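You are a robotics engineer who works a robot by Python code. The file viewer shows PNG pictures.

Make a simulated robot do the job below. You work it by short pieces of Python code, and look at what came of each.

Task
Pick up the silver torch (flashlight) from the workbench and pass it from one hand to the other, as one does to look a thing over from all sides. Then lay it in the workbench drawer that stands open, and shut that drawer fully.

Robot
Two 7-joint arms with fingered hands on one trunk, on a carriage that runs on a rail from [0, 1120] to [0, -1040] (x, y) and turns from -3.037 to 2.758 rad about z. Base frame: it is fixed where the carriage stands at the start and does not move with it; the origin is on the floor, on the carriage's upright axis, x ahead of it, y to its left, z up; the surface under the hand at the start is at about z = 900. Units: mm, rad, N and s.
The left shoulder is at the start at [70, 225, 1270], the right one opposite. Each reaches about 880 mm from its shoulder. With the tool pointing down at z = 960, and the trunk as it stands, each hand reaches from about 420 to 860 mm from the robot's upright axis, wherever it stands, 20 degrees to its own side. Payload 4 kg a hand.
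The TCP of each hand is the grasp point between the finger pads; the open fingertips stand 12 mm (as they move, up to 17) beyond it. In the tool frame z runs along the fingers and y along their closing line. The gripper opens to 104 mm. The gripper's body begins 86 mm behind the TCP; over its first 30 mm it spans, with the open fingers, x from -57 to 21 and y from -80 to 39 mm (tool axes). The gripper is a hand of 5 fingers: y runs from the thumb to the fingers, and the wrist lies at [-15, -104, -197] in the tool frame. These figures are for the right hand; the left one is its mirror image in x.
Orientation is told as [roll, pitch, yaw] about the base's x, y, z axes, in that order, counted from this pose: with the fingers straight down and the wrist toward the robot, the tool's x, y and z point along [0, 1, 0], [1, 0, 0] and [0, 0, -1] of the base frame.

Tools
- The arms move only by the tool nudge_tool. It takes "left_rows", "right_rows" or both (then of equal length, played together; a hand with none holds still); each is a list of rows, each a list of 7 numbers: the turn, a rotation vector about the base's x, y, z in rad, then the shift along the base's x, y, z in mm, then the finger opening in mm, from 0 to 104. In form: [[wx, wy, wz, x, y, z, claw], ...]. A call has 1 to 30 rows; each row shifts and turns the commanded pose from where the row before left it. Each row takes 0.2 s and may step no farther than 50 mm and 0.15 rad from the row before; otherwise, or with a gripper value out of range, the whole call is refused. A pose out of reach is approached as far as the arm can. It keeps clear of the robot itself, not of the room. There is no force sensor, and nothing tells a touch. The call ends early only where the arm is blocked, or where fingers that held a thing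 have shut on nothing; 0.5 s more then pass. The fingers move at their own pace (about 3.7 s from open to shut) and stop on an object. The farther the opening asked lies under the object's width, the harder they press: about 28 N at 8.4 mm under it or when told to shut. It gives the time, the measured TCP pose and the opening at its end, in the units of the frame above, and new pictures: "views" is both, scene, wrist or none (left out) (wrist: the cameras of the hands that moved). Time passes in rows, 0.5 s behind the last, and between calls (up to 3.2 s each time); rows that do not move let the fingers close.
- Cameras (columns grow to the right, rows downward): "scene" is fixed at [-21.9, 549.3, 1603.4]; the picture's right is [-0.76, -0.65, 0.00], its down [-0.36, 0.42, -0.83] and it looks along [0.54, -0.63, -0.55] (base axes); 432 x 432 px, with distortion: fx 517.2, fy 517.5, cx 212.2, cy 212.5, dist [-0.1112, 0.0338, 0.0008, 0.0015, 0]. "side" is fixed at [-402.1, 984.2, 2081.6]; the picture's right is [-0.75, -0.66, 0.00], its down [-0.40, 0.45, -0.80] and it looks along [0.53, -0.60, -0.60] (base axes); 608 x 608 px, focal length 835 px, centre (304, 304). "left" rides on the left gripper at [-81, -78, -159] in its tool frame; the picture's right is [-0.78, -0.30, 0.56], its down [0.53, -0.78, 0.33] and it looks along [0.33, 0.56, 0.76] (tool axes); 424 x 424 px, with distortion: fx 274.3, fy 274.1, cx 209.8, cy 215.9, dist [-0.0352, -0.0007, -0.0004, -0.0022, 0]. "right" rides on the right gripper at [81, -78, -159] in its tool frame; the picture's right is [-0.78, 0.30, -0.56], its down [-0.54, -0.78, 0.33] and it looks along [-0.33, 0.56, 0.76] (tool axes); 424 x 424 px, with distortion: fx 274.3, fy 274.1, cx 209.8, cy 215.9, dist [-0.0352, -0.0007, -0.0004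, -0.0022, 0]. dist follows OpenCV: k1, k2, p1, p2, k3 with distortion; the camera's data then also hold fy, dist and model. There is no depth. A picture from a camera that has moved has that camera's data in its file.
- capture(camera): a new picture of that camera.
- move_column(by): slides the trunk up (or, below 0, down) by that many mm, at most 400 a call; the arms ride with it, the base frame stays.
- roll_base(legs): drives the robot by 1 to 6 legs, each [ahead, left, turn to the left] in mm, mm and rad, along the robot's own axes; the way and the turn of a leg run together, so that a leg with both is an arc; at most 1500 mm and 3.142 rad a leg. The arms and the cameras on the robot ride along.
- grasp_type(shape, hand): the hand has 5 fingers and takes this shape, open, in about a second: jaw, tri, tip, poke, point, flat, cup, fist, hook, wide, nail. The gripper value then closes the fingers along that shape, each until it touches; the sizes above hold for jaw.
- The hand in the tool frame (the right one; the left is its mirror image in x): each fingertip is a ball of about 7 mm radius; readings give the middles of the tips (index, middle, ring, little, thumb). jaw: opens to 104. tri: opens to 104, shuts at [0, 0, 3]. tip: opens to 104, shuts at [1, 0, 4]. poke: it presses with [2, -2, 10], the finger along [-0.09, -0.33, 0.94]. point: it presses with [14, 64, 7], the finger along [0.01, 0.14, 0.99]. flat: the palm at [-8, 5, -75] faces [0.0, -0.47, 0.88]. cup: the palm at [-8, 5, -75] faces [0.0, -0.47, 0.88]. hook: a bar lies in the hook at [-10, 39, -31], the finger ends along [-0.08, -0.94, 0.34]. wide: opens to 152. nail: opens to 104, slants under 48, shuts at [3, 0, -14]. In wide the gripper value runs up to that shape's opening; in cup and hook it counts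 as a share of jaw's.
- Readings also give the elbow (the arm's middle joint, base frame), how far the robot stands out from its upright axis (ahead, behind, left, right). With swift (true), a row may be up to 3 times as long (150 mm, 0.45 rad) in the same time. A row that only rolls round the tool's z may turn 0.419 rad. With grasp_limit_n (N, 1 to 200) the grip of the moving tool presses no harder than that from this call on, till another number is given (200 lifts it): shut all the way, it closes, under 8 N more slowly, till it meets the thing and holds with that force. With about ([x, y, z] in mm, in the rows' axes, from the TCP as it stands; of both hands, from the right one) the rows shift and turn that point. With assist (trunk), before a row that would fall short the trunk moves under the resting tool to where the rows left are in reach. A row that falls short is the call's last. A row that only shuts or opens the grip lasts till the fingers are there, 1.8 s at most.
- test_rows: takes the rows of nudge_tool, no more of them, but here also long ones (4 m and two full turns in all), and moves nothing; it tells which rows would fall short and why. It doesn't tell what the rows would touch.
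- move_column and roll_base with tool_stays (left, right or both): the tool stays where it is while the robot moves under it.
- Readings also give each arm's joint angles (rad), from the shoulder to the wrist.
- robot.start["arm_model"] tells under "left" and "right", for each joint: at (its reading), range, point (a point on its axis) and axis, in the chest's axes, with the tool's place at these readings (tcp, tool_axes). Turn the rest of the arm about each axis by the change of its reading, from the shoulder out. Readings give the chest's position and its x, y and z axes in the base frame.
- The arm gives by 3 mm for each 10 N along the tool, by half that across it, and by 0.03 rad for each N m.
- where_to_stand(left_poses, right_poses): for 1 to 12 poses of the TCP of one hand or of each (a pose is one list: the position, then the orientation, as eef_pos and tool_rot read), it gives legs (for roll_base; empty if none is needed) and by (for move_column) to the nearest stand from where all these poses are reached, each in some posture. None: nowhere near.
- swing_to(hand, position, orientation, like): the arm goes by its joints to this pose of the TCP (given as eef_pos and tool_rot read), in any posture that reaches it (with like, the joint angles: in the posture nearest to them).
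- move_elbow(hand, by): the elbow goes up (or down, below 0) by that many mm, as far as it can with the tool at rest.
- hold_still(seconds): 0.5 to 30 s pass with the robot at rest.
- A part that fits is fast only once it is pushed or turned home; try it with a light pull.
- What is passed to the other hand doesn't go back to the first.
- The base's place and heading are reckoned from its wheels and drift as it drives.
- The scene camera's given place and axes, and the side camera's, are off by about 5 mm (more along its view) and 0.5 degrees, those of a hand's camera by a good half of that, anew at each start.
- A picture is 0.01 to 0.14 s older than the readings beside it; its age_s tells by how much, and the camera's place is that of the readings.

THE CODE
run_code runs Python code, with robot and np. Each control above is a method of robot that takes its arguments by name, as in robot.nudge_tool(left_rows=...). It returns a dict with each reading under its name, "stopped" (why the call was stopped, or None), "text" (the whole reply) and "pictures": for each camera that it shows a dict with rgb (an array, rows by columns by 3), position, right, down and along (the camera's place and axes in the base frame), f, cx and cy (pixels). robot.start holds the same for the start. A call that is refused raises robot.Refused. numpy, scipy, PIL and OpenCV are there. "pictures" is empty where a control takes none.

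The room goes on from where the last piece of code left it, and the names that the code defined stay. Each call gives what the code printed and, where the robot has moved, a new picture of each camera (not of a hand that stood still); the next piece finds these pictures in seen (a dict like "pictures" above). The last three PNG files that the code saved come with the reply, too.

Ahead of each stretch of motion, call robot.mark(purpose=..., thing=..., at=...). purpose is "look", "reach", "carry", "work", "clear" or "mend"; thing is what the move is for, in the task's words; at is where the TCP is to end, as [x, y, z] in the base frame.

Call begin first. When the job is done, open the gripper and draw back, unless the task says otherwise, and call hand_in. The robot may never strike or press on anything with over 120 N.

Request:
begin()

```text
The code runs in /workdir/runs/start0.
time_s: 0.0
left_eef_pos: [563.7, 230.1, 1111.2]
left_tool_rot: [0.0, 0.0, -0.001]
left_grip_width: 103.7
left_shape: jaw
left_fingertips: [[-5.9, 57.9, 3.5], [11.2, 59.6, 3.3], [28.4, 59.9, 0.1], [42.6, 57.3, -18.4], [0.0, -59.4, 1.4]]
left_joint angles: [0.901, 0.709, -0.548, 1.993, 0.752, -1.77, 0.696]
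left_elbow: [286.7, 438.4, 1122.2]
right_eef_pos: [538.3, -256.7, 1195.2]
right_tool_rot: [-0.001, 0.001, 0.0]
right_grip_width: 103.8
right_shape: jaw
right_fingertips: [[5.8, 57.6, 3.2], [-11.4, 58.4, 3.4], [-28.2, 58.9, -0.3], [-42.8, 57.1, -18.0], [-0.1, -58.9, 2.1]]
right_joint angles: [1.241, 0.922, -0.738, 2.012, -2.063, 1.759, -2.337]
right_elbow: [279.6, -488.6, 1213.7]
trunk travel left (down, up): [-765.0, 175.0]
robot x, y, heading: [2.1, -0.2, -0.004]
stands out: [640.0, 228.0, 1340.0, 1260.0]
chest position: [0.3, -1.2, 1269.5]
chest axes: [[1.0, 0.0, 0.0], [0.0, 1.0, 0.0], [0.0, 0.0, 1.0]]
at 0 s; pictures: scene, right, left, side
```

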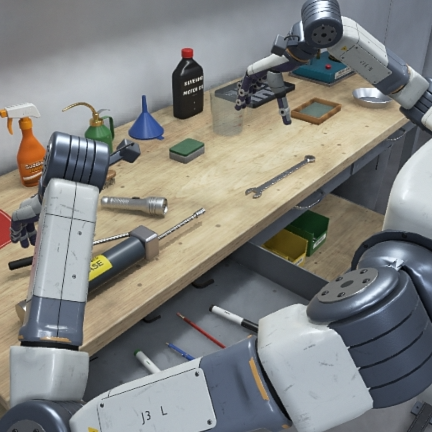

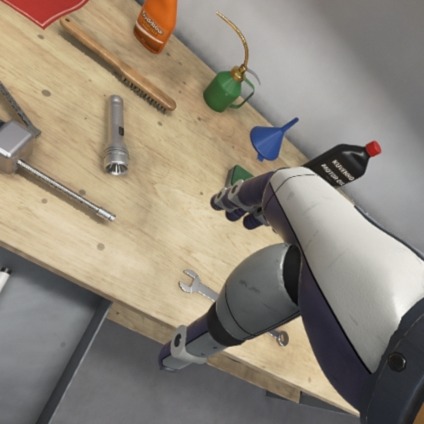

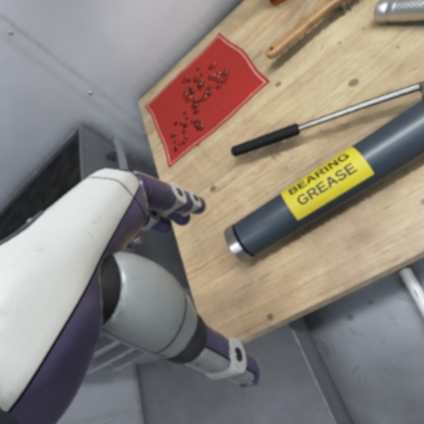

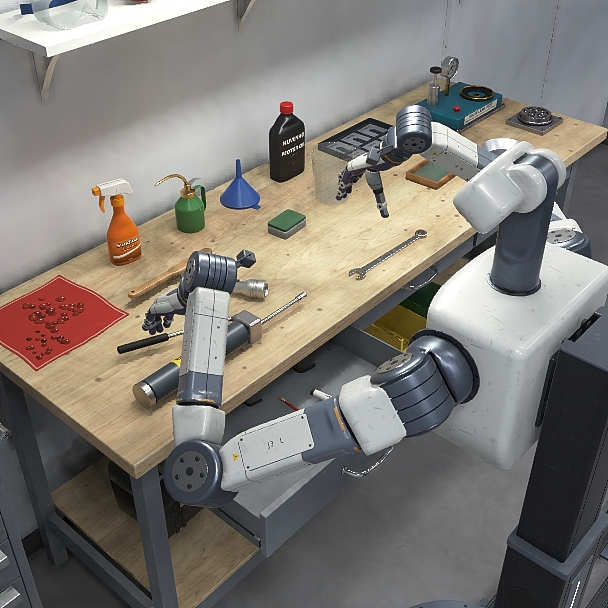

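```python
import cv2, json
from PIL import Image
s=robot.start
print(s.keys())
print(s['text'])
print(s['arm_model'])
for k,v in s['pictures'].items():
    print(k,{a:(b if a!='rgb' else b.shape) for a,b in v.items()})
def up(rgb,name,sc=2,box=None):
    im=Image.fromarray(np.asarray(rgb).astype('uint8'))
    if box: im=im.crop(box)
    im=im.resize((int(im.width*sc),int(im.height*sc)),Image.BICUBIC); im.save(name)
P=s['pictures']
up(P['scene']['rgb'],'a.png',2.5);up(P['side']['rgb'],'b.png',2);up(P['right']['rgb'],'c.png',2.5)
```

```text
dict_keys(['stopped', 'text', 'time_s', 'left_eef_pos', 'left_tool_rot', 'left_grip_width', 'left_shape', 'left_fingertips', 'left_joint angles', 'left_elbow', 'right_eef_pos', 'right_tool_rot', 'right_grip_width', 'right_shape', 'right_fingertips', 'right_joint angles', 'right_elbow', 'trunk travel left (down, up)', 'robot x, y, heading', 'stands out', 'chest position', 'chest axes', 'pictures', 'arm_model'])
time_s: 0.0
left_eef_pos: [563.7, 230.1, 1111.2]
left_tool_rot: [0.0, 0.0, -0.001]
left_grip_width: 103.7
left_shape: jaw
left_fingertips: [[-5.9, 57.9, 3.5], [11.2, 59.6, 3.3], [28.4, 59.9, 0.1], [42.6, 57.3, -18.4], [0.0, -59.4, 1.4]]
left_joint angles: [0.901, 0.709, -0.548, 1.993, 0.752, -1.77, 0.696]
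left_elbow: [286.7, 438.4, 1122.2]
right_eef_pos: [538.3, -256.7, 1195.2]
right_tool_rot: [-0.001, 0.001, 0.0]
right_grip_width: 103.8
right_shape: jaw
right_fingertips: [[5.8, 57.6, 3.2], [-11.4, 58.4, 3.4], [-28.2, 58.9, -0.3], [-42.8, 57.1, -18.0], [-0.1, -58.9, 2.1]]
right_joint angles: [1.241, 0.922, -0.738, 2.012, -2.063, 1.759, -2.337]
right_elbow: [279.6, -488.6, 1213.7]
trunk travel left (down, up): [-765.0, 175.0]
robot x, y, heading: [2.1, -0.2, -0.004]
stands out: [640.0, 228.0, 1340.0, 1260.0]
chest position: [0.3, -1.2, 1269.5]
chest axes: [[1.0, 0.0, 0.0], [0.0, 1.0, 0.0], [0.0, 0.0, 1.0]]
{'left': {'at': [0.90042, 0.70913, -0.54856, 1.99386, 0.75136, -1.76994, 0.69569], 'range': [[-1.15192, 2.96706], [-0.40143, 2.56563], [-2.56563, 2.56563], [0.03491, 2.51327], [-2.86234, 2.86234], [-2.00713, 2.00713], [-3.00197, 3.00197]], 'point': [[70.0, 155.0, 0.0], [70.0, 225.0, 0.0], [130.6, 291.4, -48.1], [288.1, 438.5, -151.1], [354.8, 382.8, -93.4], [459.7, 246.1, 39.5], [492.8, 246.1, -4.4]], 'axis': [[0.0, -1.0, 0.0], [0.6212, 0.0, 0.7836], [-0.5947, -0.6512, 0.4715], [0.1114, -0.6475, -0.7539], [-0.4818, 0.6282, -0.6109], [-0.5119, -0.7676, -0.3856], [-0.6018, 0.0001, 0.7986]], 'slides': [False, False, False, False, False, False, False], 'tcp': [564.1, 231.1, -157.7], 'tool_axes': [[0.0001, 1.0, -0.0001], [1.0, -0.0001, 0.0], [0.0, -0.0001, -1.0]]}, 'right': {'at': [1.2411, 0.92223, -0.73827, 2.01202, -2.0635, 1.75842, -2.33734], 'range': [[-1.15192, 2.96706], [-0.40143, 2.56563], [-2.56563, 2.56563], [0.03491, 2.51327], [-2.86234, 2.86234], [-2.00713, 2.00713], [-3.00197, 3.00197]], 'point': [[70.0, -155.0, 0.0], [70.0, -225.0, 0.0], [128.3, -306.3, -19.9], [279.2, -487.8, -56.0], [340.1, -426.3, 2.3], [433.9, -272.2, 124.0], [467.1, -272.2, 80.0]], 'axis': [[0.0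, -1.0, 0.0], [-0.3238, 0.0, -0.9461], [0.5715, -0.7969, -0.1956], [-0.3398, -0.4468, 0.8276], [0.4313, 0.708, 0.5593], [-0.5757, 0.6932, -0.4336], [0.6021, 0.0005, -0.7984]], 'slides': [False, False, False, False, False, False, False], 'tcp': [538.4, -257.1, -73.2], 'tool_axes': [[-0.0007, 1.0, 0.0001], [1.0, 0.0007, 0.0003], [0.0003, 0.0001, -1.0]]}}
scene {'position': array([ -21.9,  549.3, 1603.4]), 'right': array([-0.7584, -0.6518,  0.    ]), 'down': array([-0.3612,  0.4202, -0.8325]), 'along': array([ 0.5426, -0.6313, -0.5541]), 'f': 517.2, 'cx': 212.2, 'cy': 212.5, 'fy': 517.5, 'dist': array([-0.1112,  0.0338,  0.0008,  0.0015,  0.    ]), 'model': 'radial', 'age_s': 0.089, 'rgb': (432, 432, 3)}
right {'position': array([ 460.5, -176.7, 1354.8]), 'right': array([ 0.2958, -0.775 ,  0.5583]), 'down': array([-0.776 , -0.5358, -0.3326]), 'along': array([ 0.557 , -0.3348, -0.76  ]), 'f': 274.3, 'cx': 209.8, 'cy': 215.9, 'fy': 274.1, 'dist': array([-0.0352, -0.0007, -0.0004, -0.0022,  0.    ]), 'model': 'radial', 'age_s': 0.023, 'rgb': (424, 424, 3)}
left {'position': array([ 486.3,  150.1, 1271.1]), 'right': array([-0.2965, -0.7767, -0.5558]), 'down': array([-0.7773,  0.5344, -0.332 ]), 'along': array([ 0.5548,  0.3336, -0.7622]), 'f': 274.3, 'cx': 209.8, 'cy': 215.9, 'fy': 274.1, 'dist': array([-0.0352, -0.0007, -0.0004, -0.0022,  0.    ]), 'model': 'radial', 'age_s': 0.014, 'rgb': (424, 424, 3)}
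side {'position': array([-402.1,  984.2, 2081.6]), 'right': array([-0.7478, -0.664 ,  0.    ]), 'down': array([-0.4005,  0.451 , -0.7976]), 'along': array([ 0.5296, -0.5964, -0.6032]), 'f': 835.2, 'cx': 304.0, 'cy': 304.0, 'age_s': 0.12, 'rgb': (608, 608, 3)}
at 0 s; pictures: a.png, b.png, c.png
```

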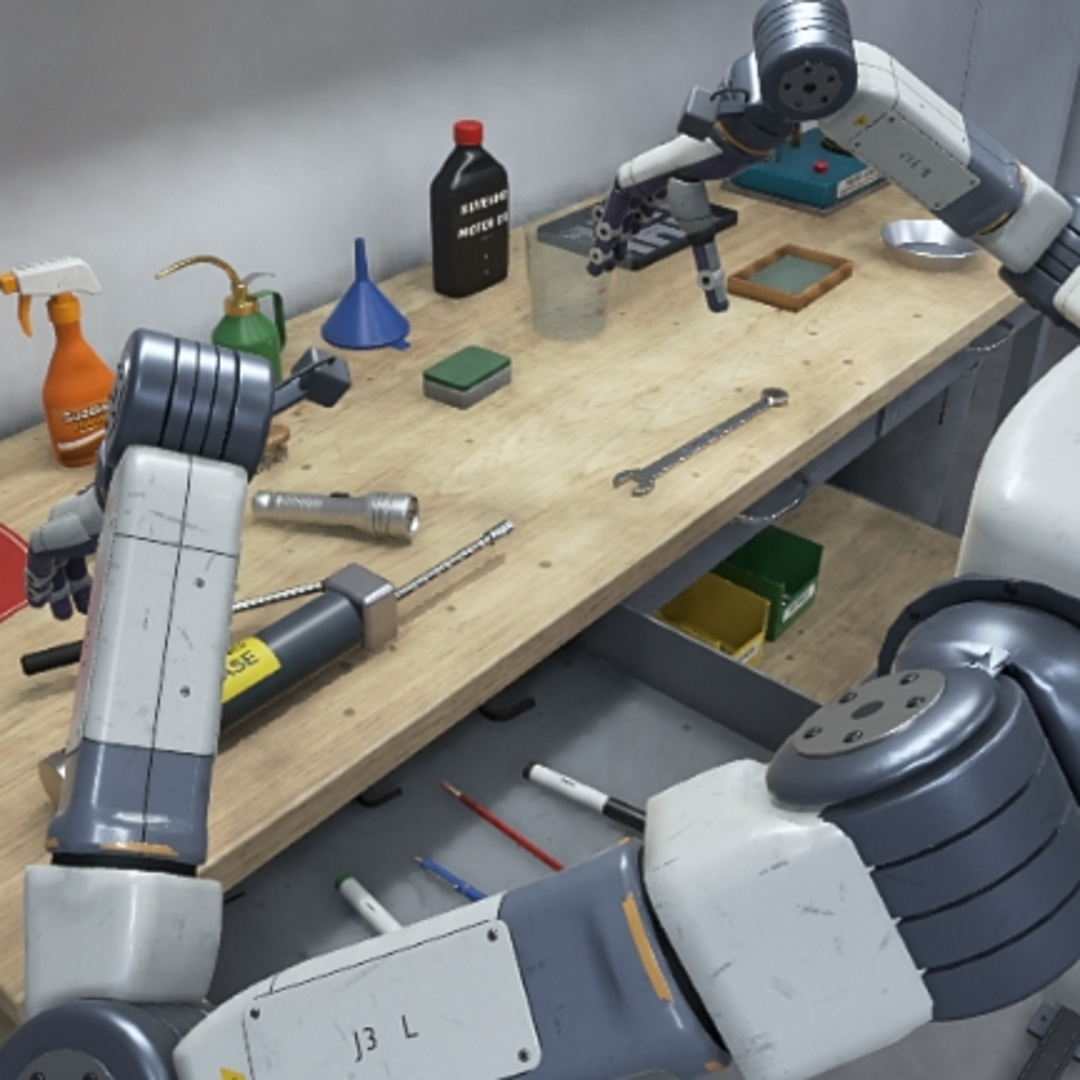

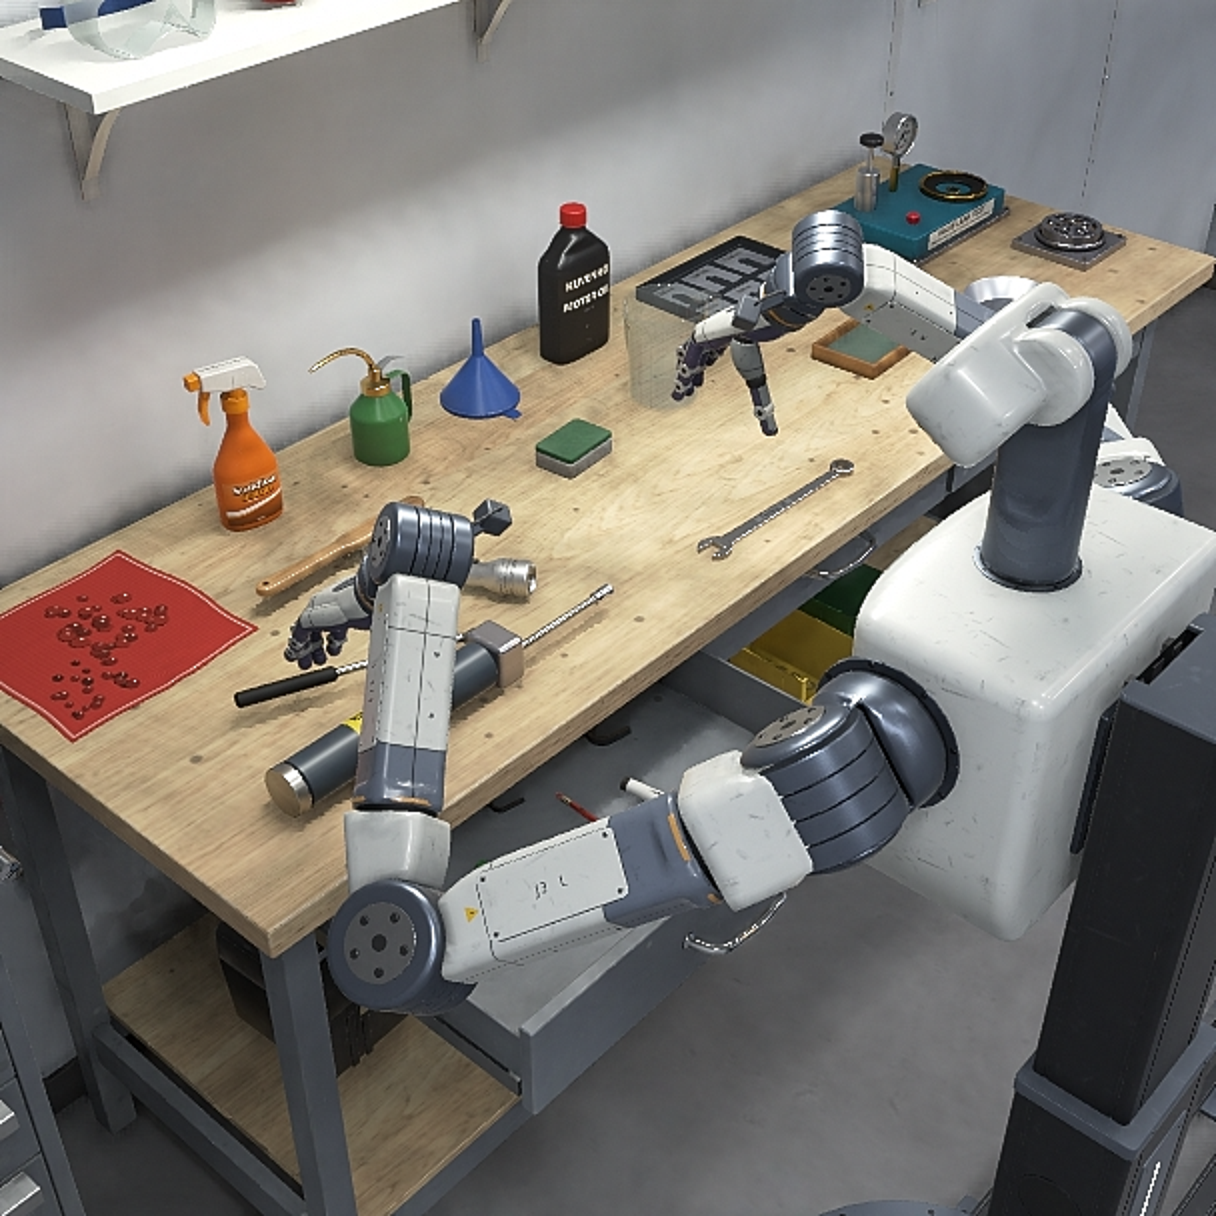

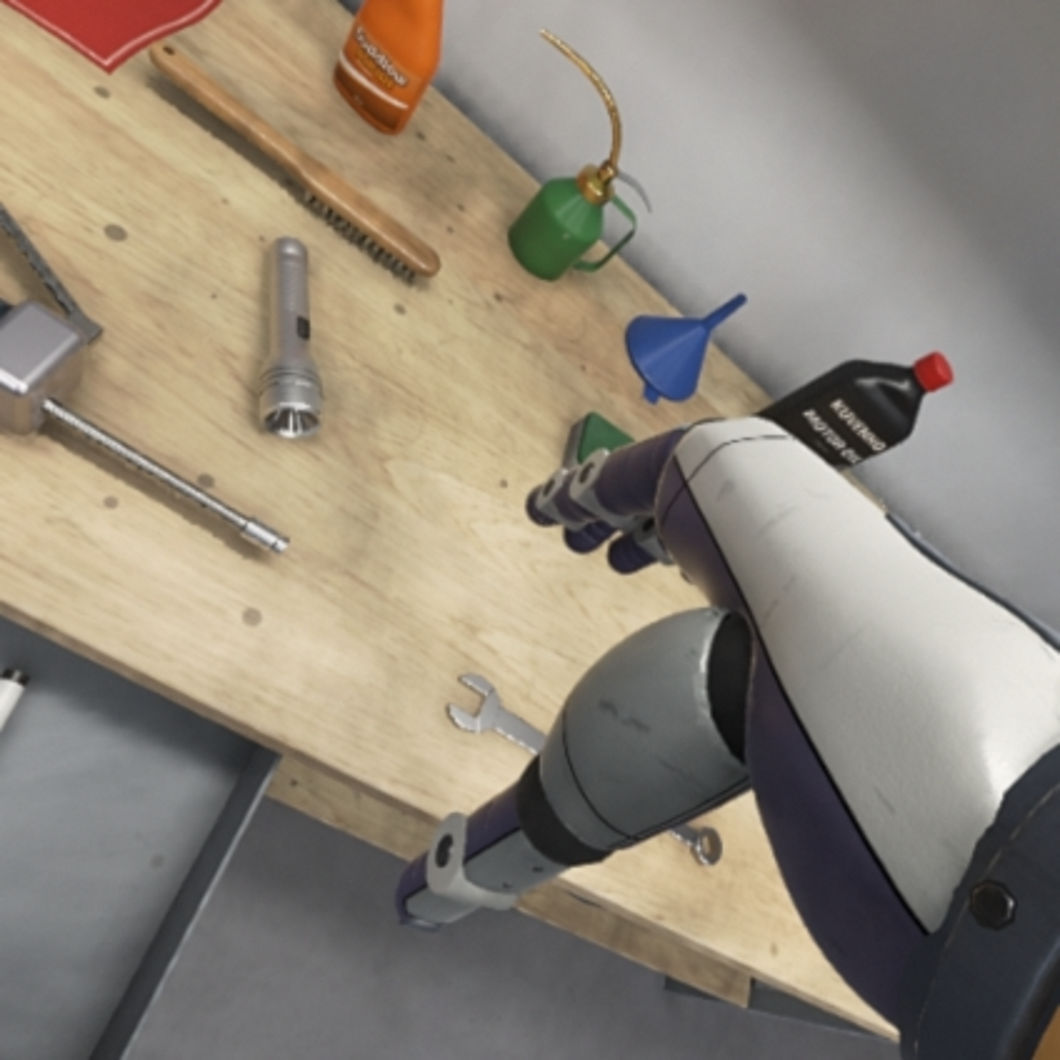

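```python
from scipy.spatial.transform import Rotation as Rot
np.set_printoptions(precision=3,suppress=True,linewidth=150)
def Kd(c):
    K=np.array([[c['f'],0,c['cx']],[0,c.get('fy',c['f']),c['cy']],[0,0,1.]]); d=np.array(c.get('dist',np.zeros(5)),float)
    return K,d
def ray(c,u,v):
    K,d=Kd(c); x,y=cv2.undistortPoints(np.array([[[u,v]]],float),K,d)[0,0]
    r=x*np.array(c['right'])+y*np.array(c['down'])+np.array(c['along']); return np.array(c['position'],float),r/np.linalg.norm(r)
def onz(c,u,v,z):
    o,r=ray(c,u,v); return o+r*(z-o[2])/r[2]
def onax(c,u,v,ax,val):
    o,r=ray(c,u,v); return o+r*(val-o[ax])/r[ax]
def proj(c,p):
    K,d=Kd(c); R=np.array([c['right'],c['down'],c['along']],float)
    q=(np.atleast_2d(p)-np.array(c['position']))@R.T
    return cv2.projectPoints(q.astype(float),np.zeros(3),np.zeros(3),K,d)[0].reshape(-1,2)
def tri(*obs):
    A=np.zeros((3,3));b=np.zeros(3);rs=[]
    for c,u,v in obs:
        o,r=ray(c,u,v);M=np.eye(3)-np.outer(r,r);A+=M;b+=M@o;rs.append((o,M))
    p=np.linalg.solve(A,b);return p,[round(float(np.linalg.norm(M@(p-o))),1) for o,M in rs]
def crop(c,box,name,sc=8,grid=10):
    x0,y0,x1,y1=box
    im=np.array(Image.fromarray(np.asarray(c['rgb']).astype('uint8')).crop(box).resize((int((x1-x0)*sc),int((y1-y0)*sc)),Image.BICUBIC))
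    for x in range((x0//grid+1)*grid,x1,grid):
        X=int((x-x0+.5)*sc);cv2.line(im,(X,0),(X,10),(255,0,0),1);cv2.putText(im,str(x),(X-12,22),0,0.4,(255,0,0),1)
    for y in range((y0//grid+1)*grid,y1,grid):
        Y=int((y-y0+.5)*sc);cv2.line(im,(0,Y),(10,Y),(255,0,0),1);cv2.putText(im,str(y),(12,Y+4),0,0.4,(255,0,0),1)
    for x in range((x0//grid+1)*grid,x1,grid):
        for y in range((y0//grid+1)*grid,y1,grid):
            cv2.circle(im,(int((x-x0+.5)*sc),int((y-y0+.5)*sc)),1,(255,0,0),-1)
    Image.fromarray(im).save(name)
crop(P['scene'],(90,170,215,245),'a.png')
crop(P['right'],(70,80,160,195),'b.png')
up(P['left']['rgb'],'c.png',2.5)
```

```text
at 0 s; pictures: a.png, b.png, c.png
```

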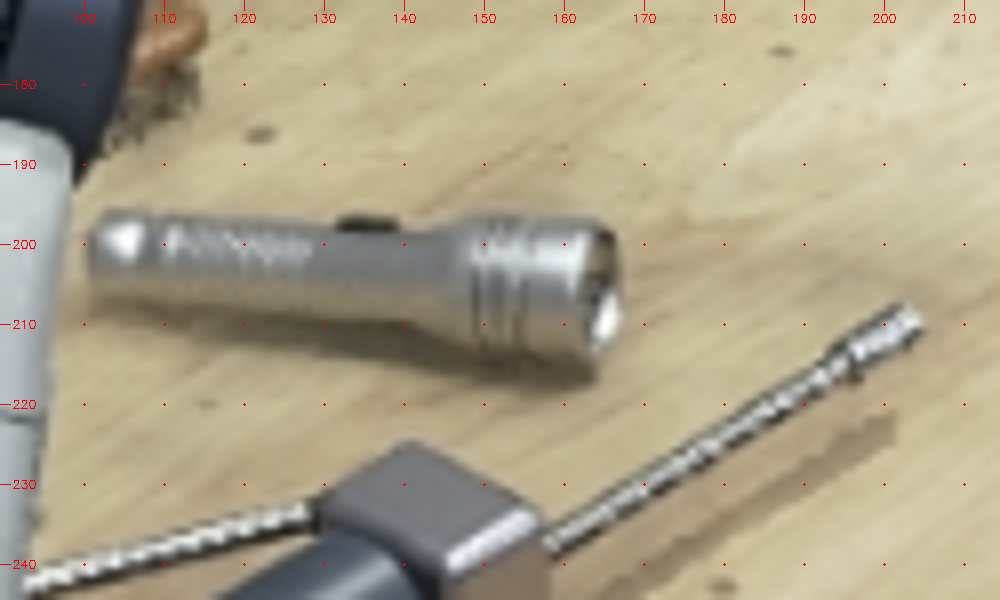

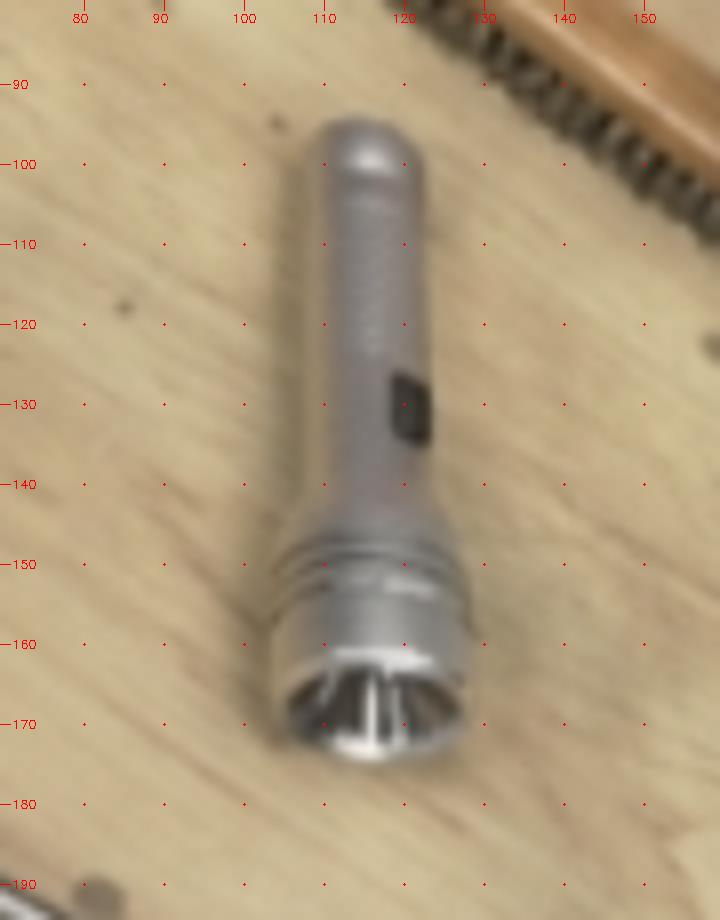

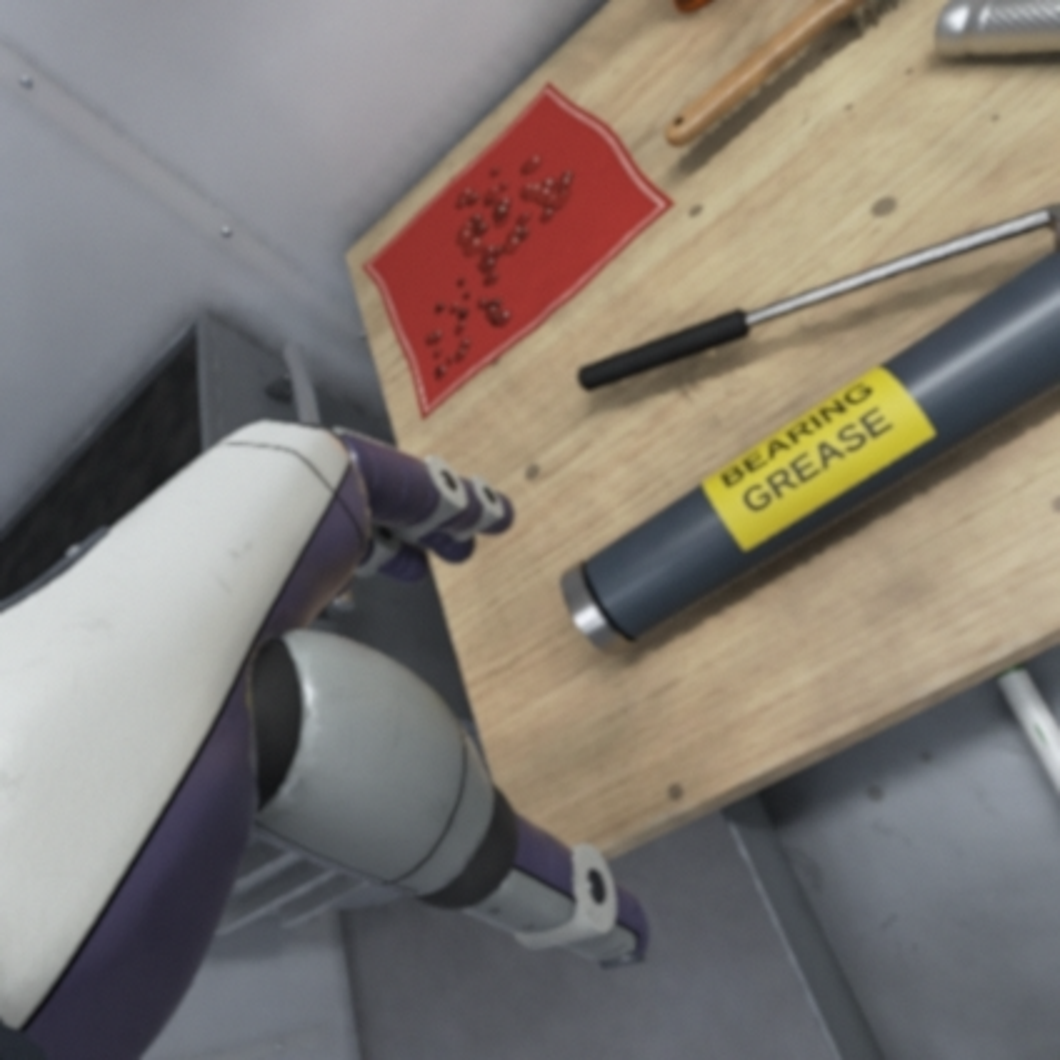

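```python
sc,ri,le,si=P['scene'],P['right'],P['left'],P['side']
def S(c,u,v,k): return (c,(u+.5)/k-.5,(v+.5)/k-.5)
print('knot1',tri(S(ri,115,232,2.5),S(le,883,206,2.5)))
print('knot2',tri(S(ri,252,616,2.5),S(sc,544,564,2.5),S(si,639,619,2)))
print('knot3',tri(S(ri,110,502,2.5),S(sc,450,608,2.5),S(si,566,651,2)))
print('knot4',tri(S(ri,101,92,2.5),S(le,695,210,2.5)))
print('cloth',tri(S(ri,108,73,2.5),S(le,674,204,2.5),S(si,259,629,2)))
print('head',tri((ri,116,168),(sc,164.5,206.5),S(si,531,579,2)))
print('tail',tri((ri,115.5,98),(sc,101,201.5),S(le,938,30,2.5)))
print('switch',tri((ri,121,130.5),(sc,135.5,197.5)))
print('nozzle',tri(S(ri,285,546,2.5),(sc,204,209),S(si,611,588,2)))
for z in (900,):
    print('edge',onz(*S(si,272,937,2),z),onz(*S(si,700,630,2),z),onz(*S(sc,620,585,2.5),z),onz(*S(ri,280,745,2.5),z),onz(*S(ri,0,603,2.5),z))
crop(si,(200,400,420,580),'a.png',5)
crop(sc,(120,190,380,400),'b.png',4,20)
crop(si,(300,250,500,400),'c.png',5)
```

```text
knot1 (array([811.37 ,   6.092, 900.912]), [0.3, 0.3])
knot2 (array([ 618.578, -215.493,  890.174]), [2.5, 10.7, 12.3])
knot3 (array([ 635.879, -105.782,  895.254]), [2.9, 8.4, 10.5])
knot4 (array([918.236,  88.617, 898.462]), [0.6, 0.6])
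cloth (array([938.691,  98.439, 890.907]), [5.5, 6.7, 11.9])
head (array([ 745.292, -164.99 ,  916.059]), [4.9, 9.5, 13.2])
tail (array([888.581, -86.501, 918.044]), [0.8, 1.8, 1.7])
switch (array([ 810.13 , -134.339,  940.263]), [0.9, 0.9])
nozzle (array([ 655.907, -207.684,  923.987]), [5.0, 11.0, 14.1])
edge [532.977 402.857 900.   ] [ 529.138 -223.405  900.   ] [ 546.985 -238.546  900.   ] [ 553.776 -269.836  900.   ] [554.817 -95.436 900.   ]
at 0 s; pictures: a.png, b.png, c.png
```

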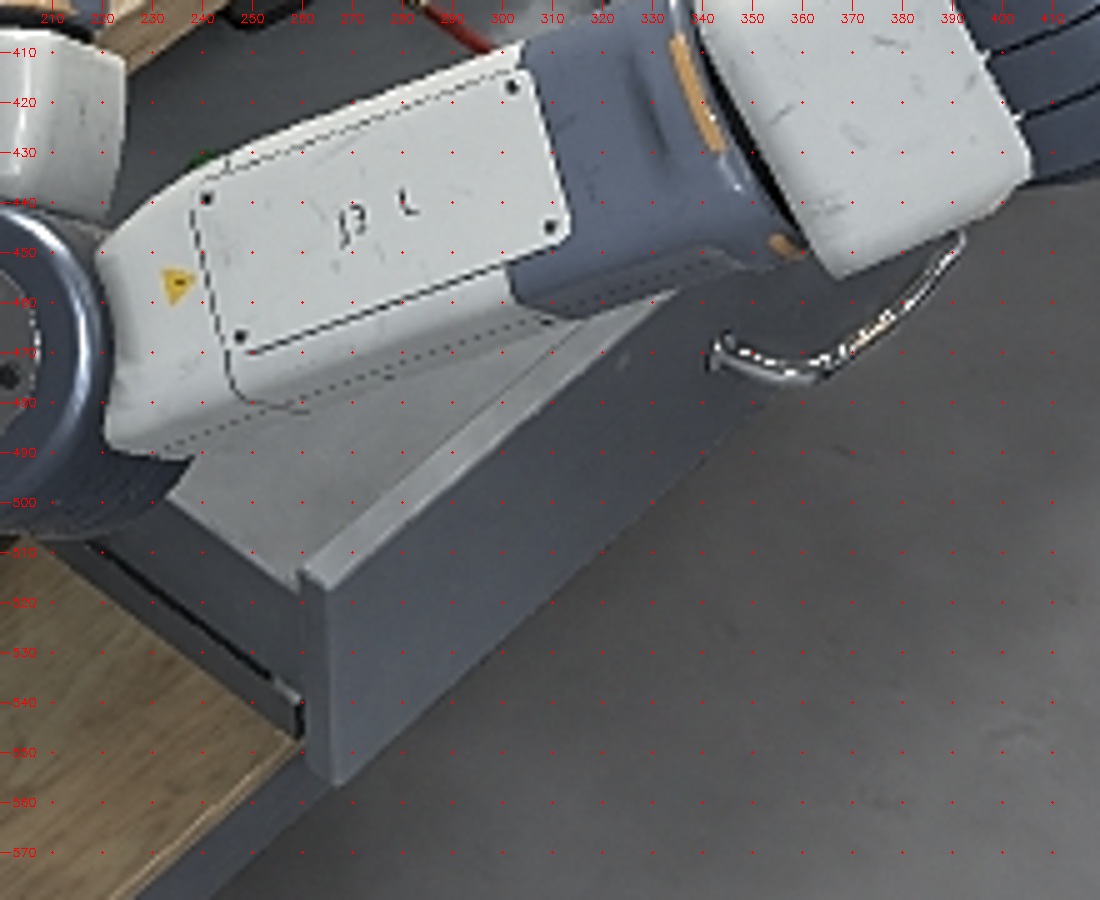

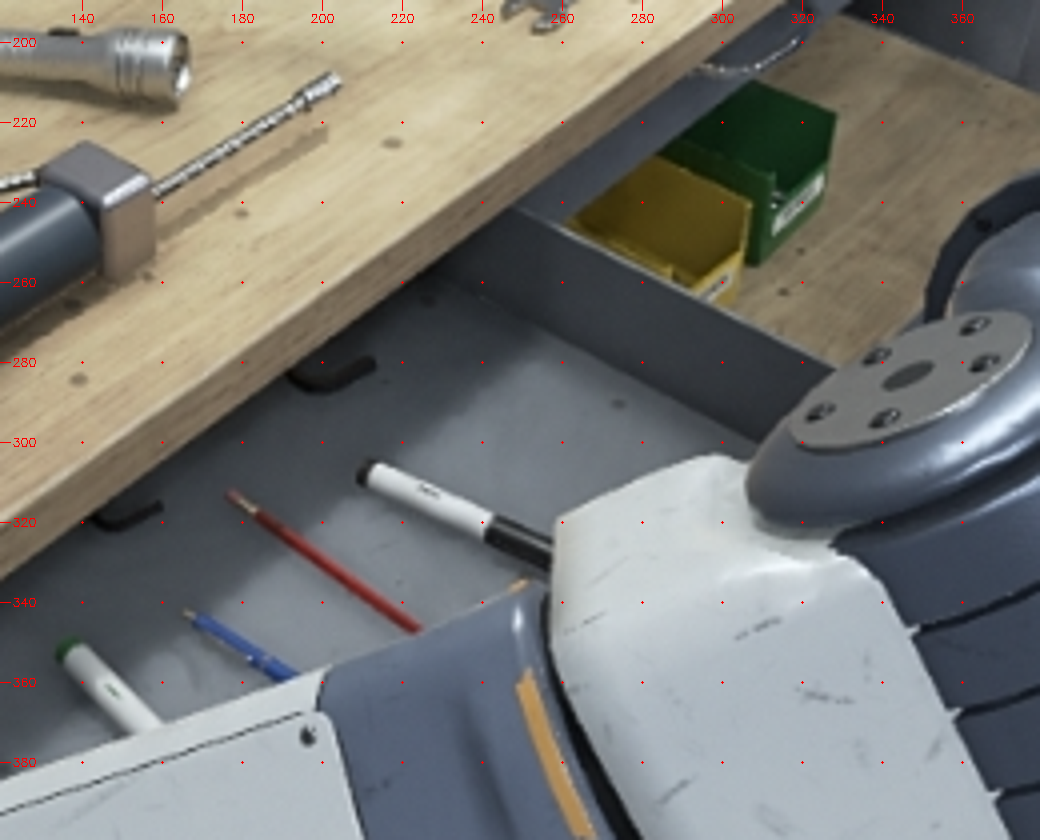

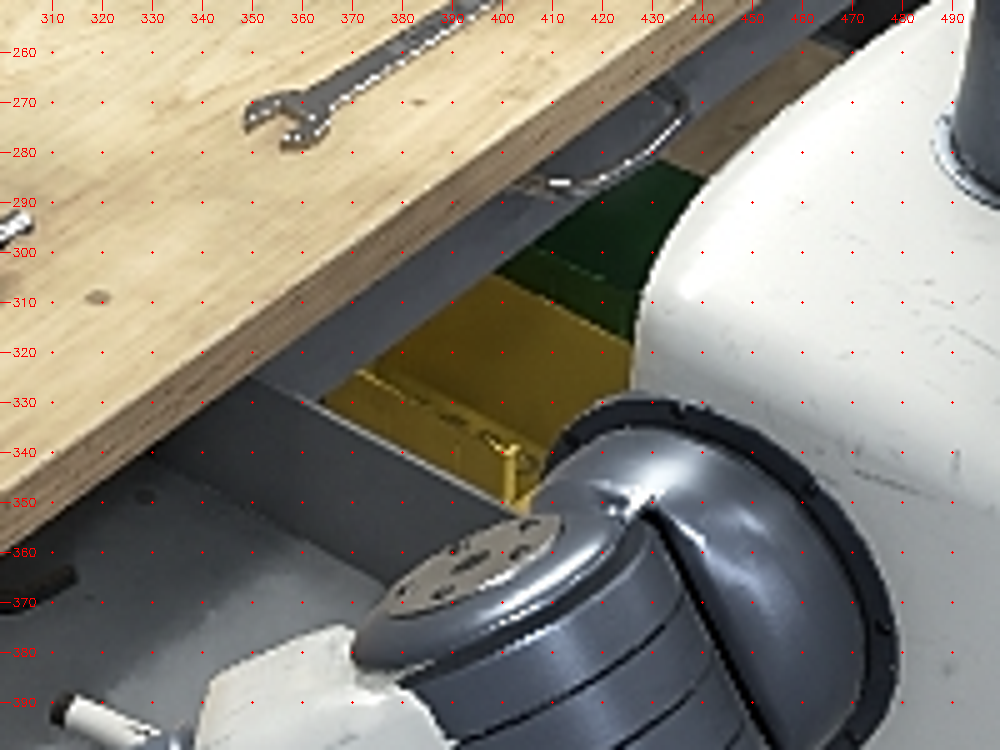

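```python
from scipy.optimize import least_squares
def T(u,v,k): return ((u+.5)/k-.5,(v+.5)/k-.5)
obs=[ # (on table?, {cam:(u,v)})
(1,dict(right=T(115,232,2.5),left=T(883,206,2.5))),
(1,dict(right=T(252,616,2.5),scene=T(544,564,2.5),side=(319,309))),
(1,dict(right=T(110,502,2.5),scene=(179.8,242.8),side=T(566,651,2))),
(1,dict(right=T(101,92,2.5),left=T(695,210,2.5))),
(1,dict(right=T(108,73,2.5),left=T(674,204,2.5),side=T(259,629,2))),
(1,dict(left=T(424,418,2.5),side=T(74,742,2))),
(1,dict(left=T(549,83,2.5),side=T(119,549,2))),
(1,dict(right=T(400,309,2.5),scene=(122,186.3))),
(1,dict(right=T(503,483,2.5),scene=(187.3,175.8))),
(0,dict(right=T(285,546,2.5),scene=(204,209),side=T(611,588,2))),
(0,dict(right=T(707,846,2.5),scene=T(775,397,2.5),side=T(843,467,2))),
(0,dict(right=T(742,298,2.5),scene=T(359,239,2.5),side=T(476,319,2))),
(0,dict(right=T(543,34,2.5),scene=T(158,276,2.5),side=T(311,371,2))),
(0,dict(right=(121,130.5),scene=(135.5,197.5))),
(0,dict(right=T(16,674,2.5),scene=(210,307.5),side=(311,391.5))),
(0,dict(right=T(157,861,2.5),scene=(274,290.3))),
]
names=['scene','side','left','right']
def adj(c,p):
    R=Rot.from_rotvec(p[:3]).as_matrix();d=dict(c)
    for k in('right','down','along'): d[k]=R@np.array(c[k])
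    d['position']=np.array(c['position'])+p[3:6];return d
X0=np.array([tri(*[(P[k],*uv) for k,uv in o.items()])[0] for t,o in obs])
def res(x):
    r=[];C={}
    for i,n in enumerate(names):
        p=x[6*i:6*i+6];C[n]=adj(P[n],p);w=1 if i<2 else .55
        r+=list(p[:3]/(0.006*w))+list(p[3:]/(4*w))
    zt=x[24];X=x[25:].reshape(-1,3);r.append((zt-900)/5)
    for (t,o),p in zip(obs,X):
        if t:r.append((p[2]-zt)/.5)
        for k,uv in o.items(): r+=list((proj(C[k],p)[0]-uv)/.6)
    return np.array(r)
sol=least_squares(res,np.r_[np.zeros(24),900,X0.ravel()],x_scale='jac',loss='soft_l1')
cal={n:sol.x[6*i:6*i+6] for i,n in enumerate(names)}
print(cal,sol.x[24],sol.cost);print(sol.x[25:].reshape(-1,3))
sc,si,le,ri=[adj(P[n],cal[n]) for n in names]
print('head',tri((ri,116,168),(sc,164.5,206.5),S(si,531,579,2)))
print('tail',tri((ri,115.5,98),(sc,101,201.5),S(le,938,30,2.5)))
z=sol.x[24]
print('edge',onz(*S(si,272,937,2),z),onz(si,360,303,z),onz(sc,200,254,z),onz(*S(ri,280,745,2.5),z),onz(*S(ri,0,603,2.5),z))
for z in (820,830,840,850,860):
    print(z,'rwall',onz(si,360,329,z),onz(si,400,351,z),onz(sc,260,247,z),onz(sc,320,277,z),onz(*S(ri,280,760,2.5),z),onz(*S(ri,115,1055,2.5),z))
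    print('   lwall',onz(*S(le,730,820,2.5),z),onz(*S(le,845,1050,2.5),z),onz(si,234,499,z),onz(si,259,518,z),'front',onz(si,265,517.5,z),onz(si,334,458,z))
```

```text
{'scene': array([-0.002,  0.005,  0.004, -2.504,  2.216,  1.066]), 'side': array([-0.006, -0.005,  0.002,  1.558, -1.89 ,  1.74 ]), 'left': array([-0.001,  0.001, -0.001,  1.113, -0.61 , -1.218]), 'right': array([-0.001, -0.001,  0.   , -0.846,  0.534,  0.011])} 901.3949275346748 10.92738983636005
[[ 810.458    5.706  901.489]
 [ 617.531 -213.398  901.287]
 [ 636.358 -105.729  901.474]
 [ 914.968   87.478  901.353]
 [ 935.669   96.132  901.291]
 [ 924.335  356.669  901.487]
 [1194.365  109.965  901.438]
 [ 924.521 -182.897  901.347]
 [ 831.21  -336.729  901.401]
 [ 656.002 -206.44   932.9  ]
 [ 630.045 -641.601  905.443]
 [1129.987 -458.787 1023.267]
 [1103.833 -149.597 1079.251]
 [ 813.471 -133.803  934.83 ]
 [ 547.379 -106.856  755.073]
 [ 473.721 -259.512  749.546]]
head (array([ 745.828, -164.674,  922.731]), [0.8, 1.0, 0.3])
tail (array([890.507, -86.334, 914.535]), [0.8, 1.1, 1.2])
edge [549.023 391.756 901.395] [ 560.061 -294.64   901.395] [ 575.136 -104.568  901.395] [ 553.368 -269.373  901.395] [554.337 -95.449 901.395]
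820 rwall [ 559.775 -299.454  820.   ] [ 437.232 -296.838  820.   ] [ 551.161 -299.603  820.   ] [ 378.235 -299.602  820.   ] [ 560.768 -291.239  820.   ] [ 370.84  -283.834  820.   ]
   lwall [548.239 283.397 820.   ] [422.274 278.041 820.   ] [411.123 275.233 820.   ] [343.257 275.93  820.   ] front [335.627 267.559 820.   ] [335.453  65.652 820.   ]
830 rwall [ 552.174 -289.308  830.   ] [ 430.6   -286.713  830.   ] [ 543.824 -288.753  830.   ] [ 373.103 -288.753  830.   ] [ 558.878 -289.087  830.   ] [ 372.501 -281.82   830.   ]
   lwall [546.887 280.421 830.   ] [423.722 275.183 830.   ] [404.698 280.83  830.   ] [337.37  281.522 830.   ] front [329.8   273.217 830.   ] [329.627  72.908 830.   ]
840 rwall [ 544.572 -279.162  840.   ] [ 423.969 -276.588  840.   ] [ 536.487 -277.904  840.   ] [ 367.97  -277.903  840.   ] [ 556.987 -286.935  840.   ] [ 374.162 -279.807  840.   ]
   lwall [545.535 277.444 840.   ] [425.17  272.326 840.   ] [398.273 286.427 840.   ] [331.482 287.113 840.   ] front [323.973 278.875 840.   ] [323.801  80.163 840.   ]
850 rwall [ 536.971 -269.016  850.   ] [ 417.337 -266.463  850.   ] [ 529.15  -267.054  850.   ] [ 362.837 -267.053  850.   ] [ 555.096 -284.784  850.   ] [ 375.822 -277.794  850.   ]
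   lwall [544.183 274.468 850.   ] [426.618 269.469 850.   ] [391.848 292.024 850.   ] [325.594 292.705 850.   ] front [318.145 284.532 850.   ] [317.976  87.419 850.   ]
860 rwall [ 529.369 -258.87   860.   ] [ 410.706 -256.338  860.   ] [ 521.813 -256.204  860.   ] [ 357.705 -256.204  860.   ] [ 553.206 -282.632  860.   ] [ 377.483 -275.781  860.   ]
   lwall [542.831 271.491 860.   ] [428.066 266.611 860.   ] [385.424 297.621 860.   ] [319.707 298.296 860.   ] front [312.318 290.19  860.   ] [312.15   94.675 860.   ]
at 0 s; pictures: none, as the robot has not moved
```

```python
R0=np.array([[0,1,0],[1,0,0],[0,0,-1.]]).T
def Rt(rpy): return Rot.from_euler('xyz',rpy).as_matrix()@R0
def rpy(R): return Rot.from_matrix(R@R0.T).as_euler('xyz')
AM=s['arm_model']
def fk(h,q,chest=np.array([0,0,1269.5])):
    m=AM[h];R=np.eye(3);t=np.zeros(3);pts=[]
    for i in range(7):
        p=np.array(m['point'][i]);a=np.array(m['axis'][i]);pts.append(R@p+t+chest)
        Ri=Rot.from_rotvec(a/np.linalg.norm(a)*(q[i]-m['at'][i])).as_matrix()
        t=t+R@(p-Ri@p);R=R@Ri
    return R@np.array(m['tcp'])+t+chest,R@np.array(m['tool_axes']).T,np.array(pts)
for q4 in (0.035,.2,.4,.6,.8,1,2,2.5):
    q=np.array(AM['right']['at']);q[3]=q4;pts=fk('right',q)[2];print(q4,np.linalg.norm(pts[5]-pts[1]))
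H=np.array([745.8,-164.7,922.5]);Tl=np.array([890.5,-86.3,915.5]);ax=(Tl-H)/np.linalg.norm(Tl-H)
yaw=np.arctan2(ax[1],ax[0])-np.pi/2;print(yaw,np.linalg.norm(Tl-H))
def row(p0,Ra,p1,Rb,g): return list(Rot.from_matrix(Rb@Ra.T).as_rotvec())+list(np.array(p1)-np.array(p0))+[g]
pr=np.array(s['right_eef_pos']);Rr=Rt(s['right_tool_rot'])
for sg,tilt in((68,.2),(68,.3),(27,.15)):
    pg=H+ax*sg;Rg=Rt([tilt,0,yaw]);w=pg+Rg@np.array([-15,-104,-197])
    print(sg,tilt,pg,w,np.linalg.norm(w-[70,-225,1270]))
    pa=pg+[0,0,80]
    print(robot.test_rows(right_rows=[row(pr,Rr,pa,Rg,70),row(pa,Rg,pg,Rg,70)])['text'])
    print(robot.where_to_stand(right_poses=[list(pg)+[tilt,0,yaw]])['text'])
```

```text
0.035 660.5741287815194
0.2 660.6681496938236
0.4 654.7646858681375
0.6 642.3252006268015
0.8 623.474353326836
1 598.4011113225879
2 390.54251563422446
2.5 246.71905917801766
-1.0742622643967077 164.72294922080533
68 0.2 [ 805.534 -132.335  919.61 ] [ 708.653  -66.542 1109.703] 677.2606611884219
right hand would fall short: row 2 (row 2: the arm is stretched; short by 70.0 mm and 0.0 rad; the last pose is in reach with the trunk moved by -100.0 mm; with assist the robot looks for a place from which the rows are in reach)
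right fingertips at the last pose, as now bent (base frame): [[839.0, -181.0, 919.0], [825.0, -189.0, 915.0], [810.0, -198.0, 915.0], [792.0, -205.0, 931.0], [778.0, -81.0, 919.0]]
legs: [[0.0, 0.0, 1.047]]
by: 0.0
68 0.3 [ 805.534 -132.335  919.61 ] [ 692.204  -75.455 1103.379] 661.2595740586765
every row is in reach
right fingertips at the last pose, as now bent (base frame): [[839.0, -181.0, 920.0], [826.0, -189.0, 914.0], [810.0, -197.0, 913.0], [792.0, -205.0, 926.0], [778.0, -81.0, 919.0]]
legs: [[0.0, 0.0, 0.524]]
by: -100.0
27 0.15 [ 769.518 -151.849  921.353] [ 681.05   -81.498 1113.899] 646.7936424038202
every row is in reach
right fingertips at the last pose, as now bent (base frame): [[803.0, -200.0, 921.0], [789.0, -209.0, 917.0], [773.0, -217.0, 918.0], [757.0, -224.0, 935.0], [742.0, -100.0, 921.0]]
legs: [[0.0, 0.0, 0.524]]
by: -100.0
at 0 s; pictures: scene, side
```

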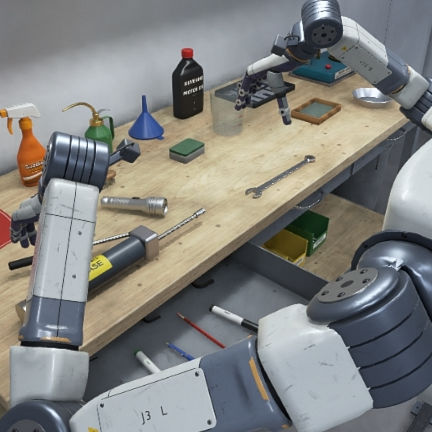

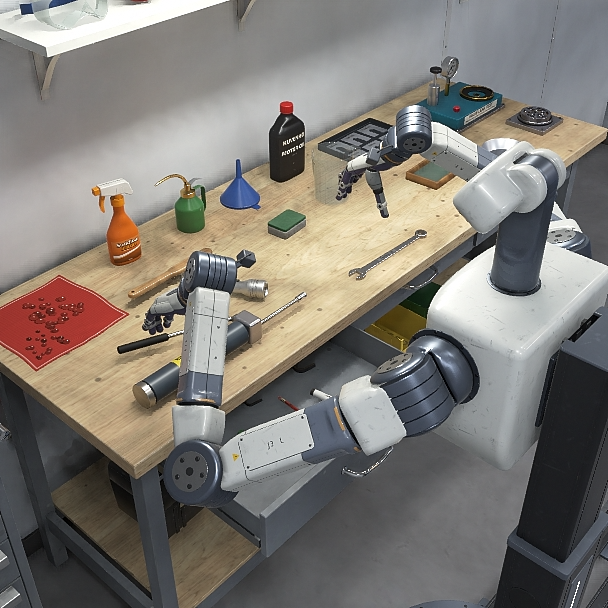

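```python
print('lever pivot',onz(*S(ri,100,332,2.5),932),'gun head',onz(*S(ri,85,340,2.5),960),onz(*S(ri,30,303,2.5),960),'brush',onz(*S(ri,425,280,2.5),905),onz(*S(ri,300,200,2.5),905))
robot.mark(purpose='reach',thing='silver torch',at=[806,-132,920])
r=robot.roll_base(legs=[[0,0,0.27]]);print(r['text'])
```

```text
lever pivot [716.514 -43.257 932.   ] gun head [689.579 -49.719 960.   ] [690.384 -17.099 960.   ] brush [ 970.939 -186.813  905.   ] [951.74  -65.737 905.   ]
time_s: 1.8
left_eef_pos: [481.2, 373.0, 1112.5]
left_tool_rot: [0.001, 0.0, 0.269]
left_grip_width: 103.7
left_shape: jaw
left_fingertips: [[-5.9, 57.9, 3.5], [11.2, 59.6, 3.3], [28.4, 59.9, 0.1], [42.6, 57.3, -18.4], [0.0, -59.4, 1.4]]
left_joint angles: [0.901, 0.709, -0.548, 1.993, 0.752, -1.77, 0.696]
left_elbow: [160.6, 498.6, 1116.7]
right_eef_pos: [588.6, -103.6, 1196.1]
right_tool_rot: [0.0, -0.001, 0.271]
right_grip_width: 103.8
right_shape: jaw
right_fingertips: [[5.8, 57.6, 3.2], [-11.4, 58.4, 3.4], [-28.2, 58.9, -0.3], [-42.8, 57.1, -18.0], [-0.1, -58.9, 2.1]]
right_joint angles: [1.241, 0.922, -0.738, 2.012, -2.063, 1.758, -2.337]
right_elbow: [398.4, -399.1, 1215.6]
trunk travel left (down, up): [-765.0, 175.0]
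robot x, y, heading: [-0.4, 0.8, 0.271]
stands out: [640.0, 457.0, 1325.0, 1248.0]
chest position: [-0.3, 0.4, 1269.4]
chest axes: [[0.9639, 0.2662, 0.0], [-0.2662, 0.9639, -0.0005], [-0.0001, 0.0005, 1.0]]
at 2 s; pictures: scene, right, left, side
```

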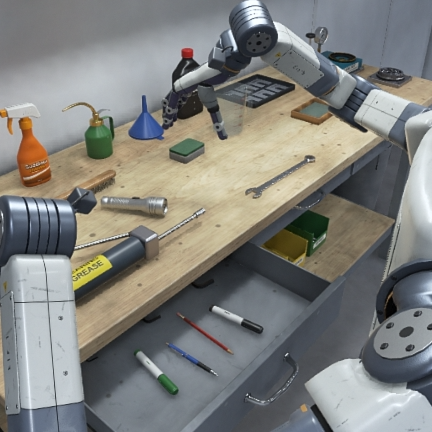

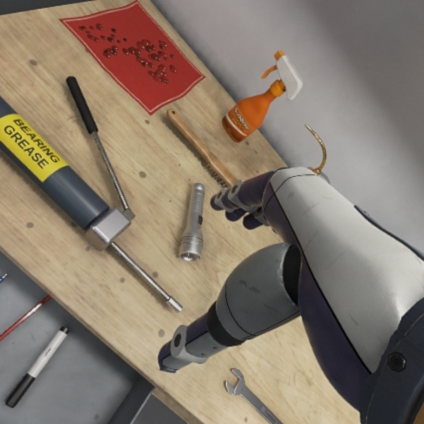

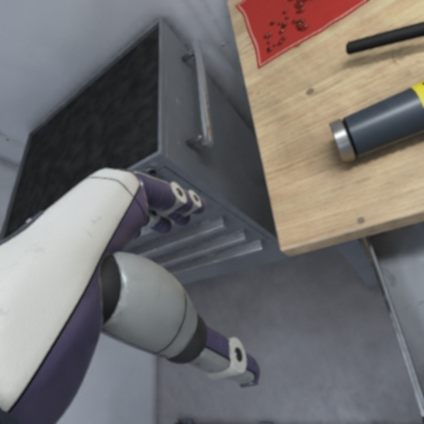

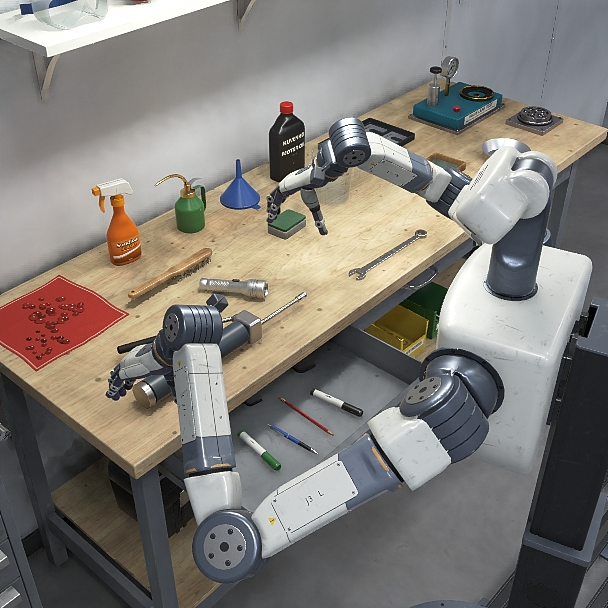

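```python
P1=dict(seen)
from scipy.spatial.transform import Slerp
from scipy.interpolate import PchipInterpolator
def pose(r,h): return np.array(r[h+'_eef_pos'],float),Rt(r[h+'_tool_rot'])
def path(wps,n,ts=None,ease=True):
    # wps: list of (p,R,g); smooth path, n rows
    ts=np.linspace(0,1,len(wps)) if ts is None else np.array(ts,float)
    u=np.linspace(0,1,n+1)
    if ease: u=0.5*u+0.5*(3*u**2-2*u**3)
    pp=PchipInterpolator(ts,np.array([w[0] for w in wps],float))(u)
    RR=Slerp(ts,Rot.from_matrix(np.array([w[1] for w in wps])))(np.clip(u,0,1)).as_matrix()
    gg=np.interp(u,ts,[w[2] for w in wps])
    rows=[[float(x) for x in row(pp[i],RR[i],pp[i+1],RR[i+1],gg[i+1])] for i in range(n)]
    return rows
def mx(rows):
    a=np.array(rows);return round(np.linalg.norm(a[:,:3],axis=1).max(),3),round(np.linalg.norm(a[:,3:6],axis=1).max(),1)
cmd={h:list(pose(r,h))+[104] for h in('left','right')}
Rg=Rt([0.15,0,yaw]);pg=H+ax*68
hov=pg+[0,0,60]
rows=path([cmd['right'],(hov,Rg,68)],13);print(mx(rows))
t=robot.test_rows(right_rows=rows+[row(hov,Rg,pg,Rg,68)]);print(t['text'])
if 'every row is in reach' in t['text']:
    r=robot.nudge_tool(right_rows=rows);cmd['right']=[hov,Rg,68];print(r['text'])
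```

```text
(np.float64(0.13), np.float64(29.6))
every row is in reach
right fingertips at the last pose, as now bent (base frame): [[837.0, -181.0, 918.0], [823.0, -190.0, 914.0], [808.0, -198.0, 916.0], [792.0, -205.0, 932.0], [776.0, -81.0, 918.0]]
time_s: 4.9
left_eef_pos: [482.1, 373.4, 1112.8]
left_tool_rot: [0.001, 0.0, 0.269]
left_grip_width: 103.7
left_shape: jaw
left_fingertips: [[-5.9, 57.9, 3.5], [11.2, 59.6, 3.3], [28.4, 59.9, 0.1], [42.6, 57.3, -18.4], [0.0, -59.4, 1.4]]
left_joint angles: [0.902, 0.709, -0.548, 1.993, 0.752, -1.772, 0.696]
left_elbow: [160.6, 498.6, 1116.7]
right_eef_pos: [804.0, -133.3, 980.2]
right_tool_rot: [0.148, 0.002, -1.075]
right_grip_width: 66.7
right_shape: jaw
right_fingertips: [[6.4, 40.3, 4.5], [-10.7, 41.3, 3.8], [-26.9, 42.1, -0.5], [-43.1, 42.5, -12.9], [-0.7, -41.4, 2.9]]
right_joint angles: [1.286, 0.466, -1.274, 0.911, -2.532, 1.543, -1.318]
right_elbow: [455.2, -249.3, 1185.6]
right joints allow a turn about the tool's z of: [0.349, -1.571]
trunk travel left (down, up): [-765.0, 175.0]
robot x, y, heading: [-0.4, 0.7, 0.271]
stands out: [765.0, 457.0, 1326.0, 1248.0]
chest position: [-0.8, -1.8, 1269.5]
chest axes: [[0.9639, 0.2663, 0.0003], [-0.2663, 0.9639, 0.0002], [-0.0002, -0.0003, 1.0]]
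at 5 s; pictures: scene, right, side
```

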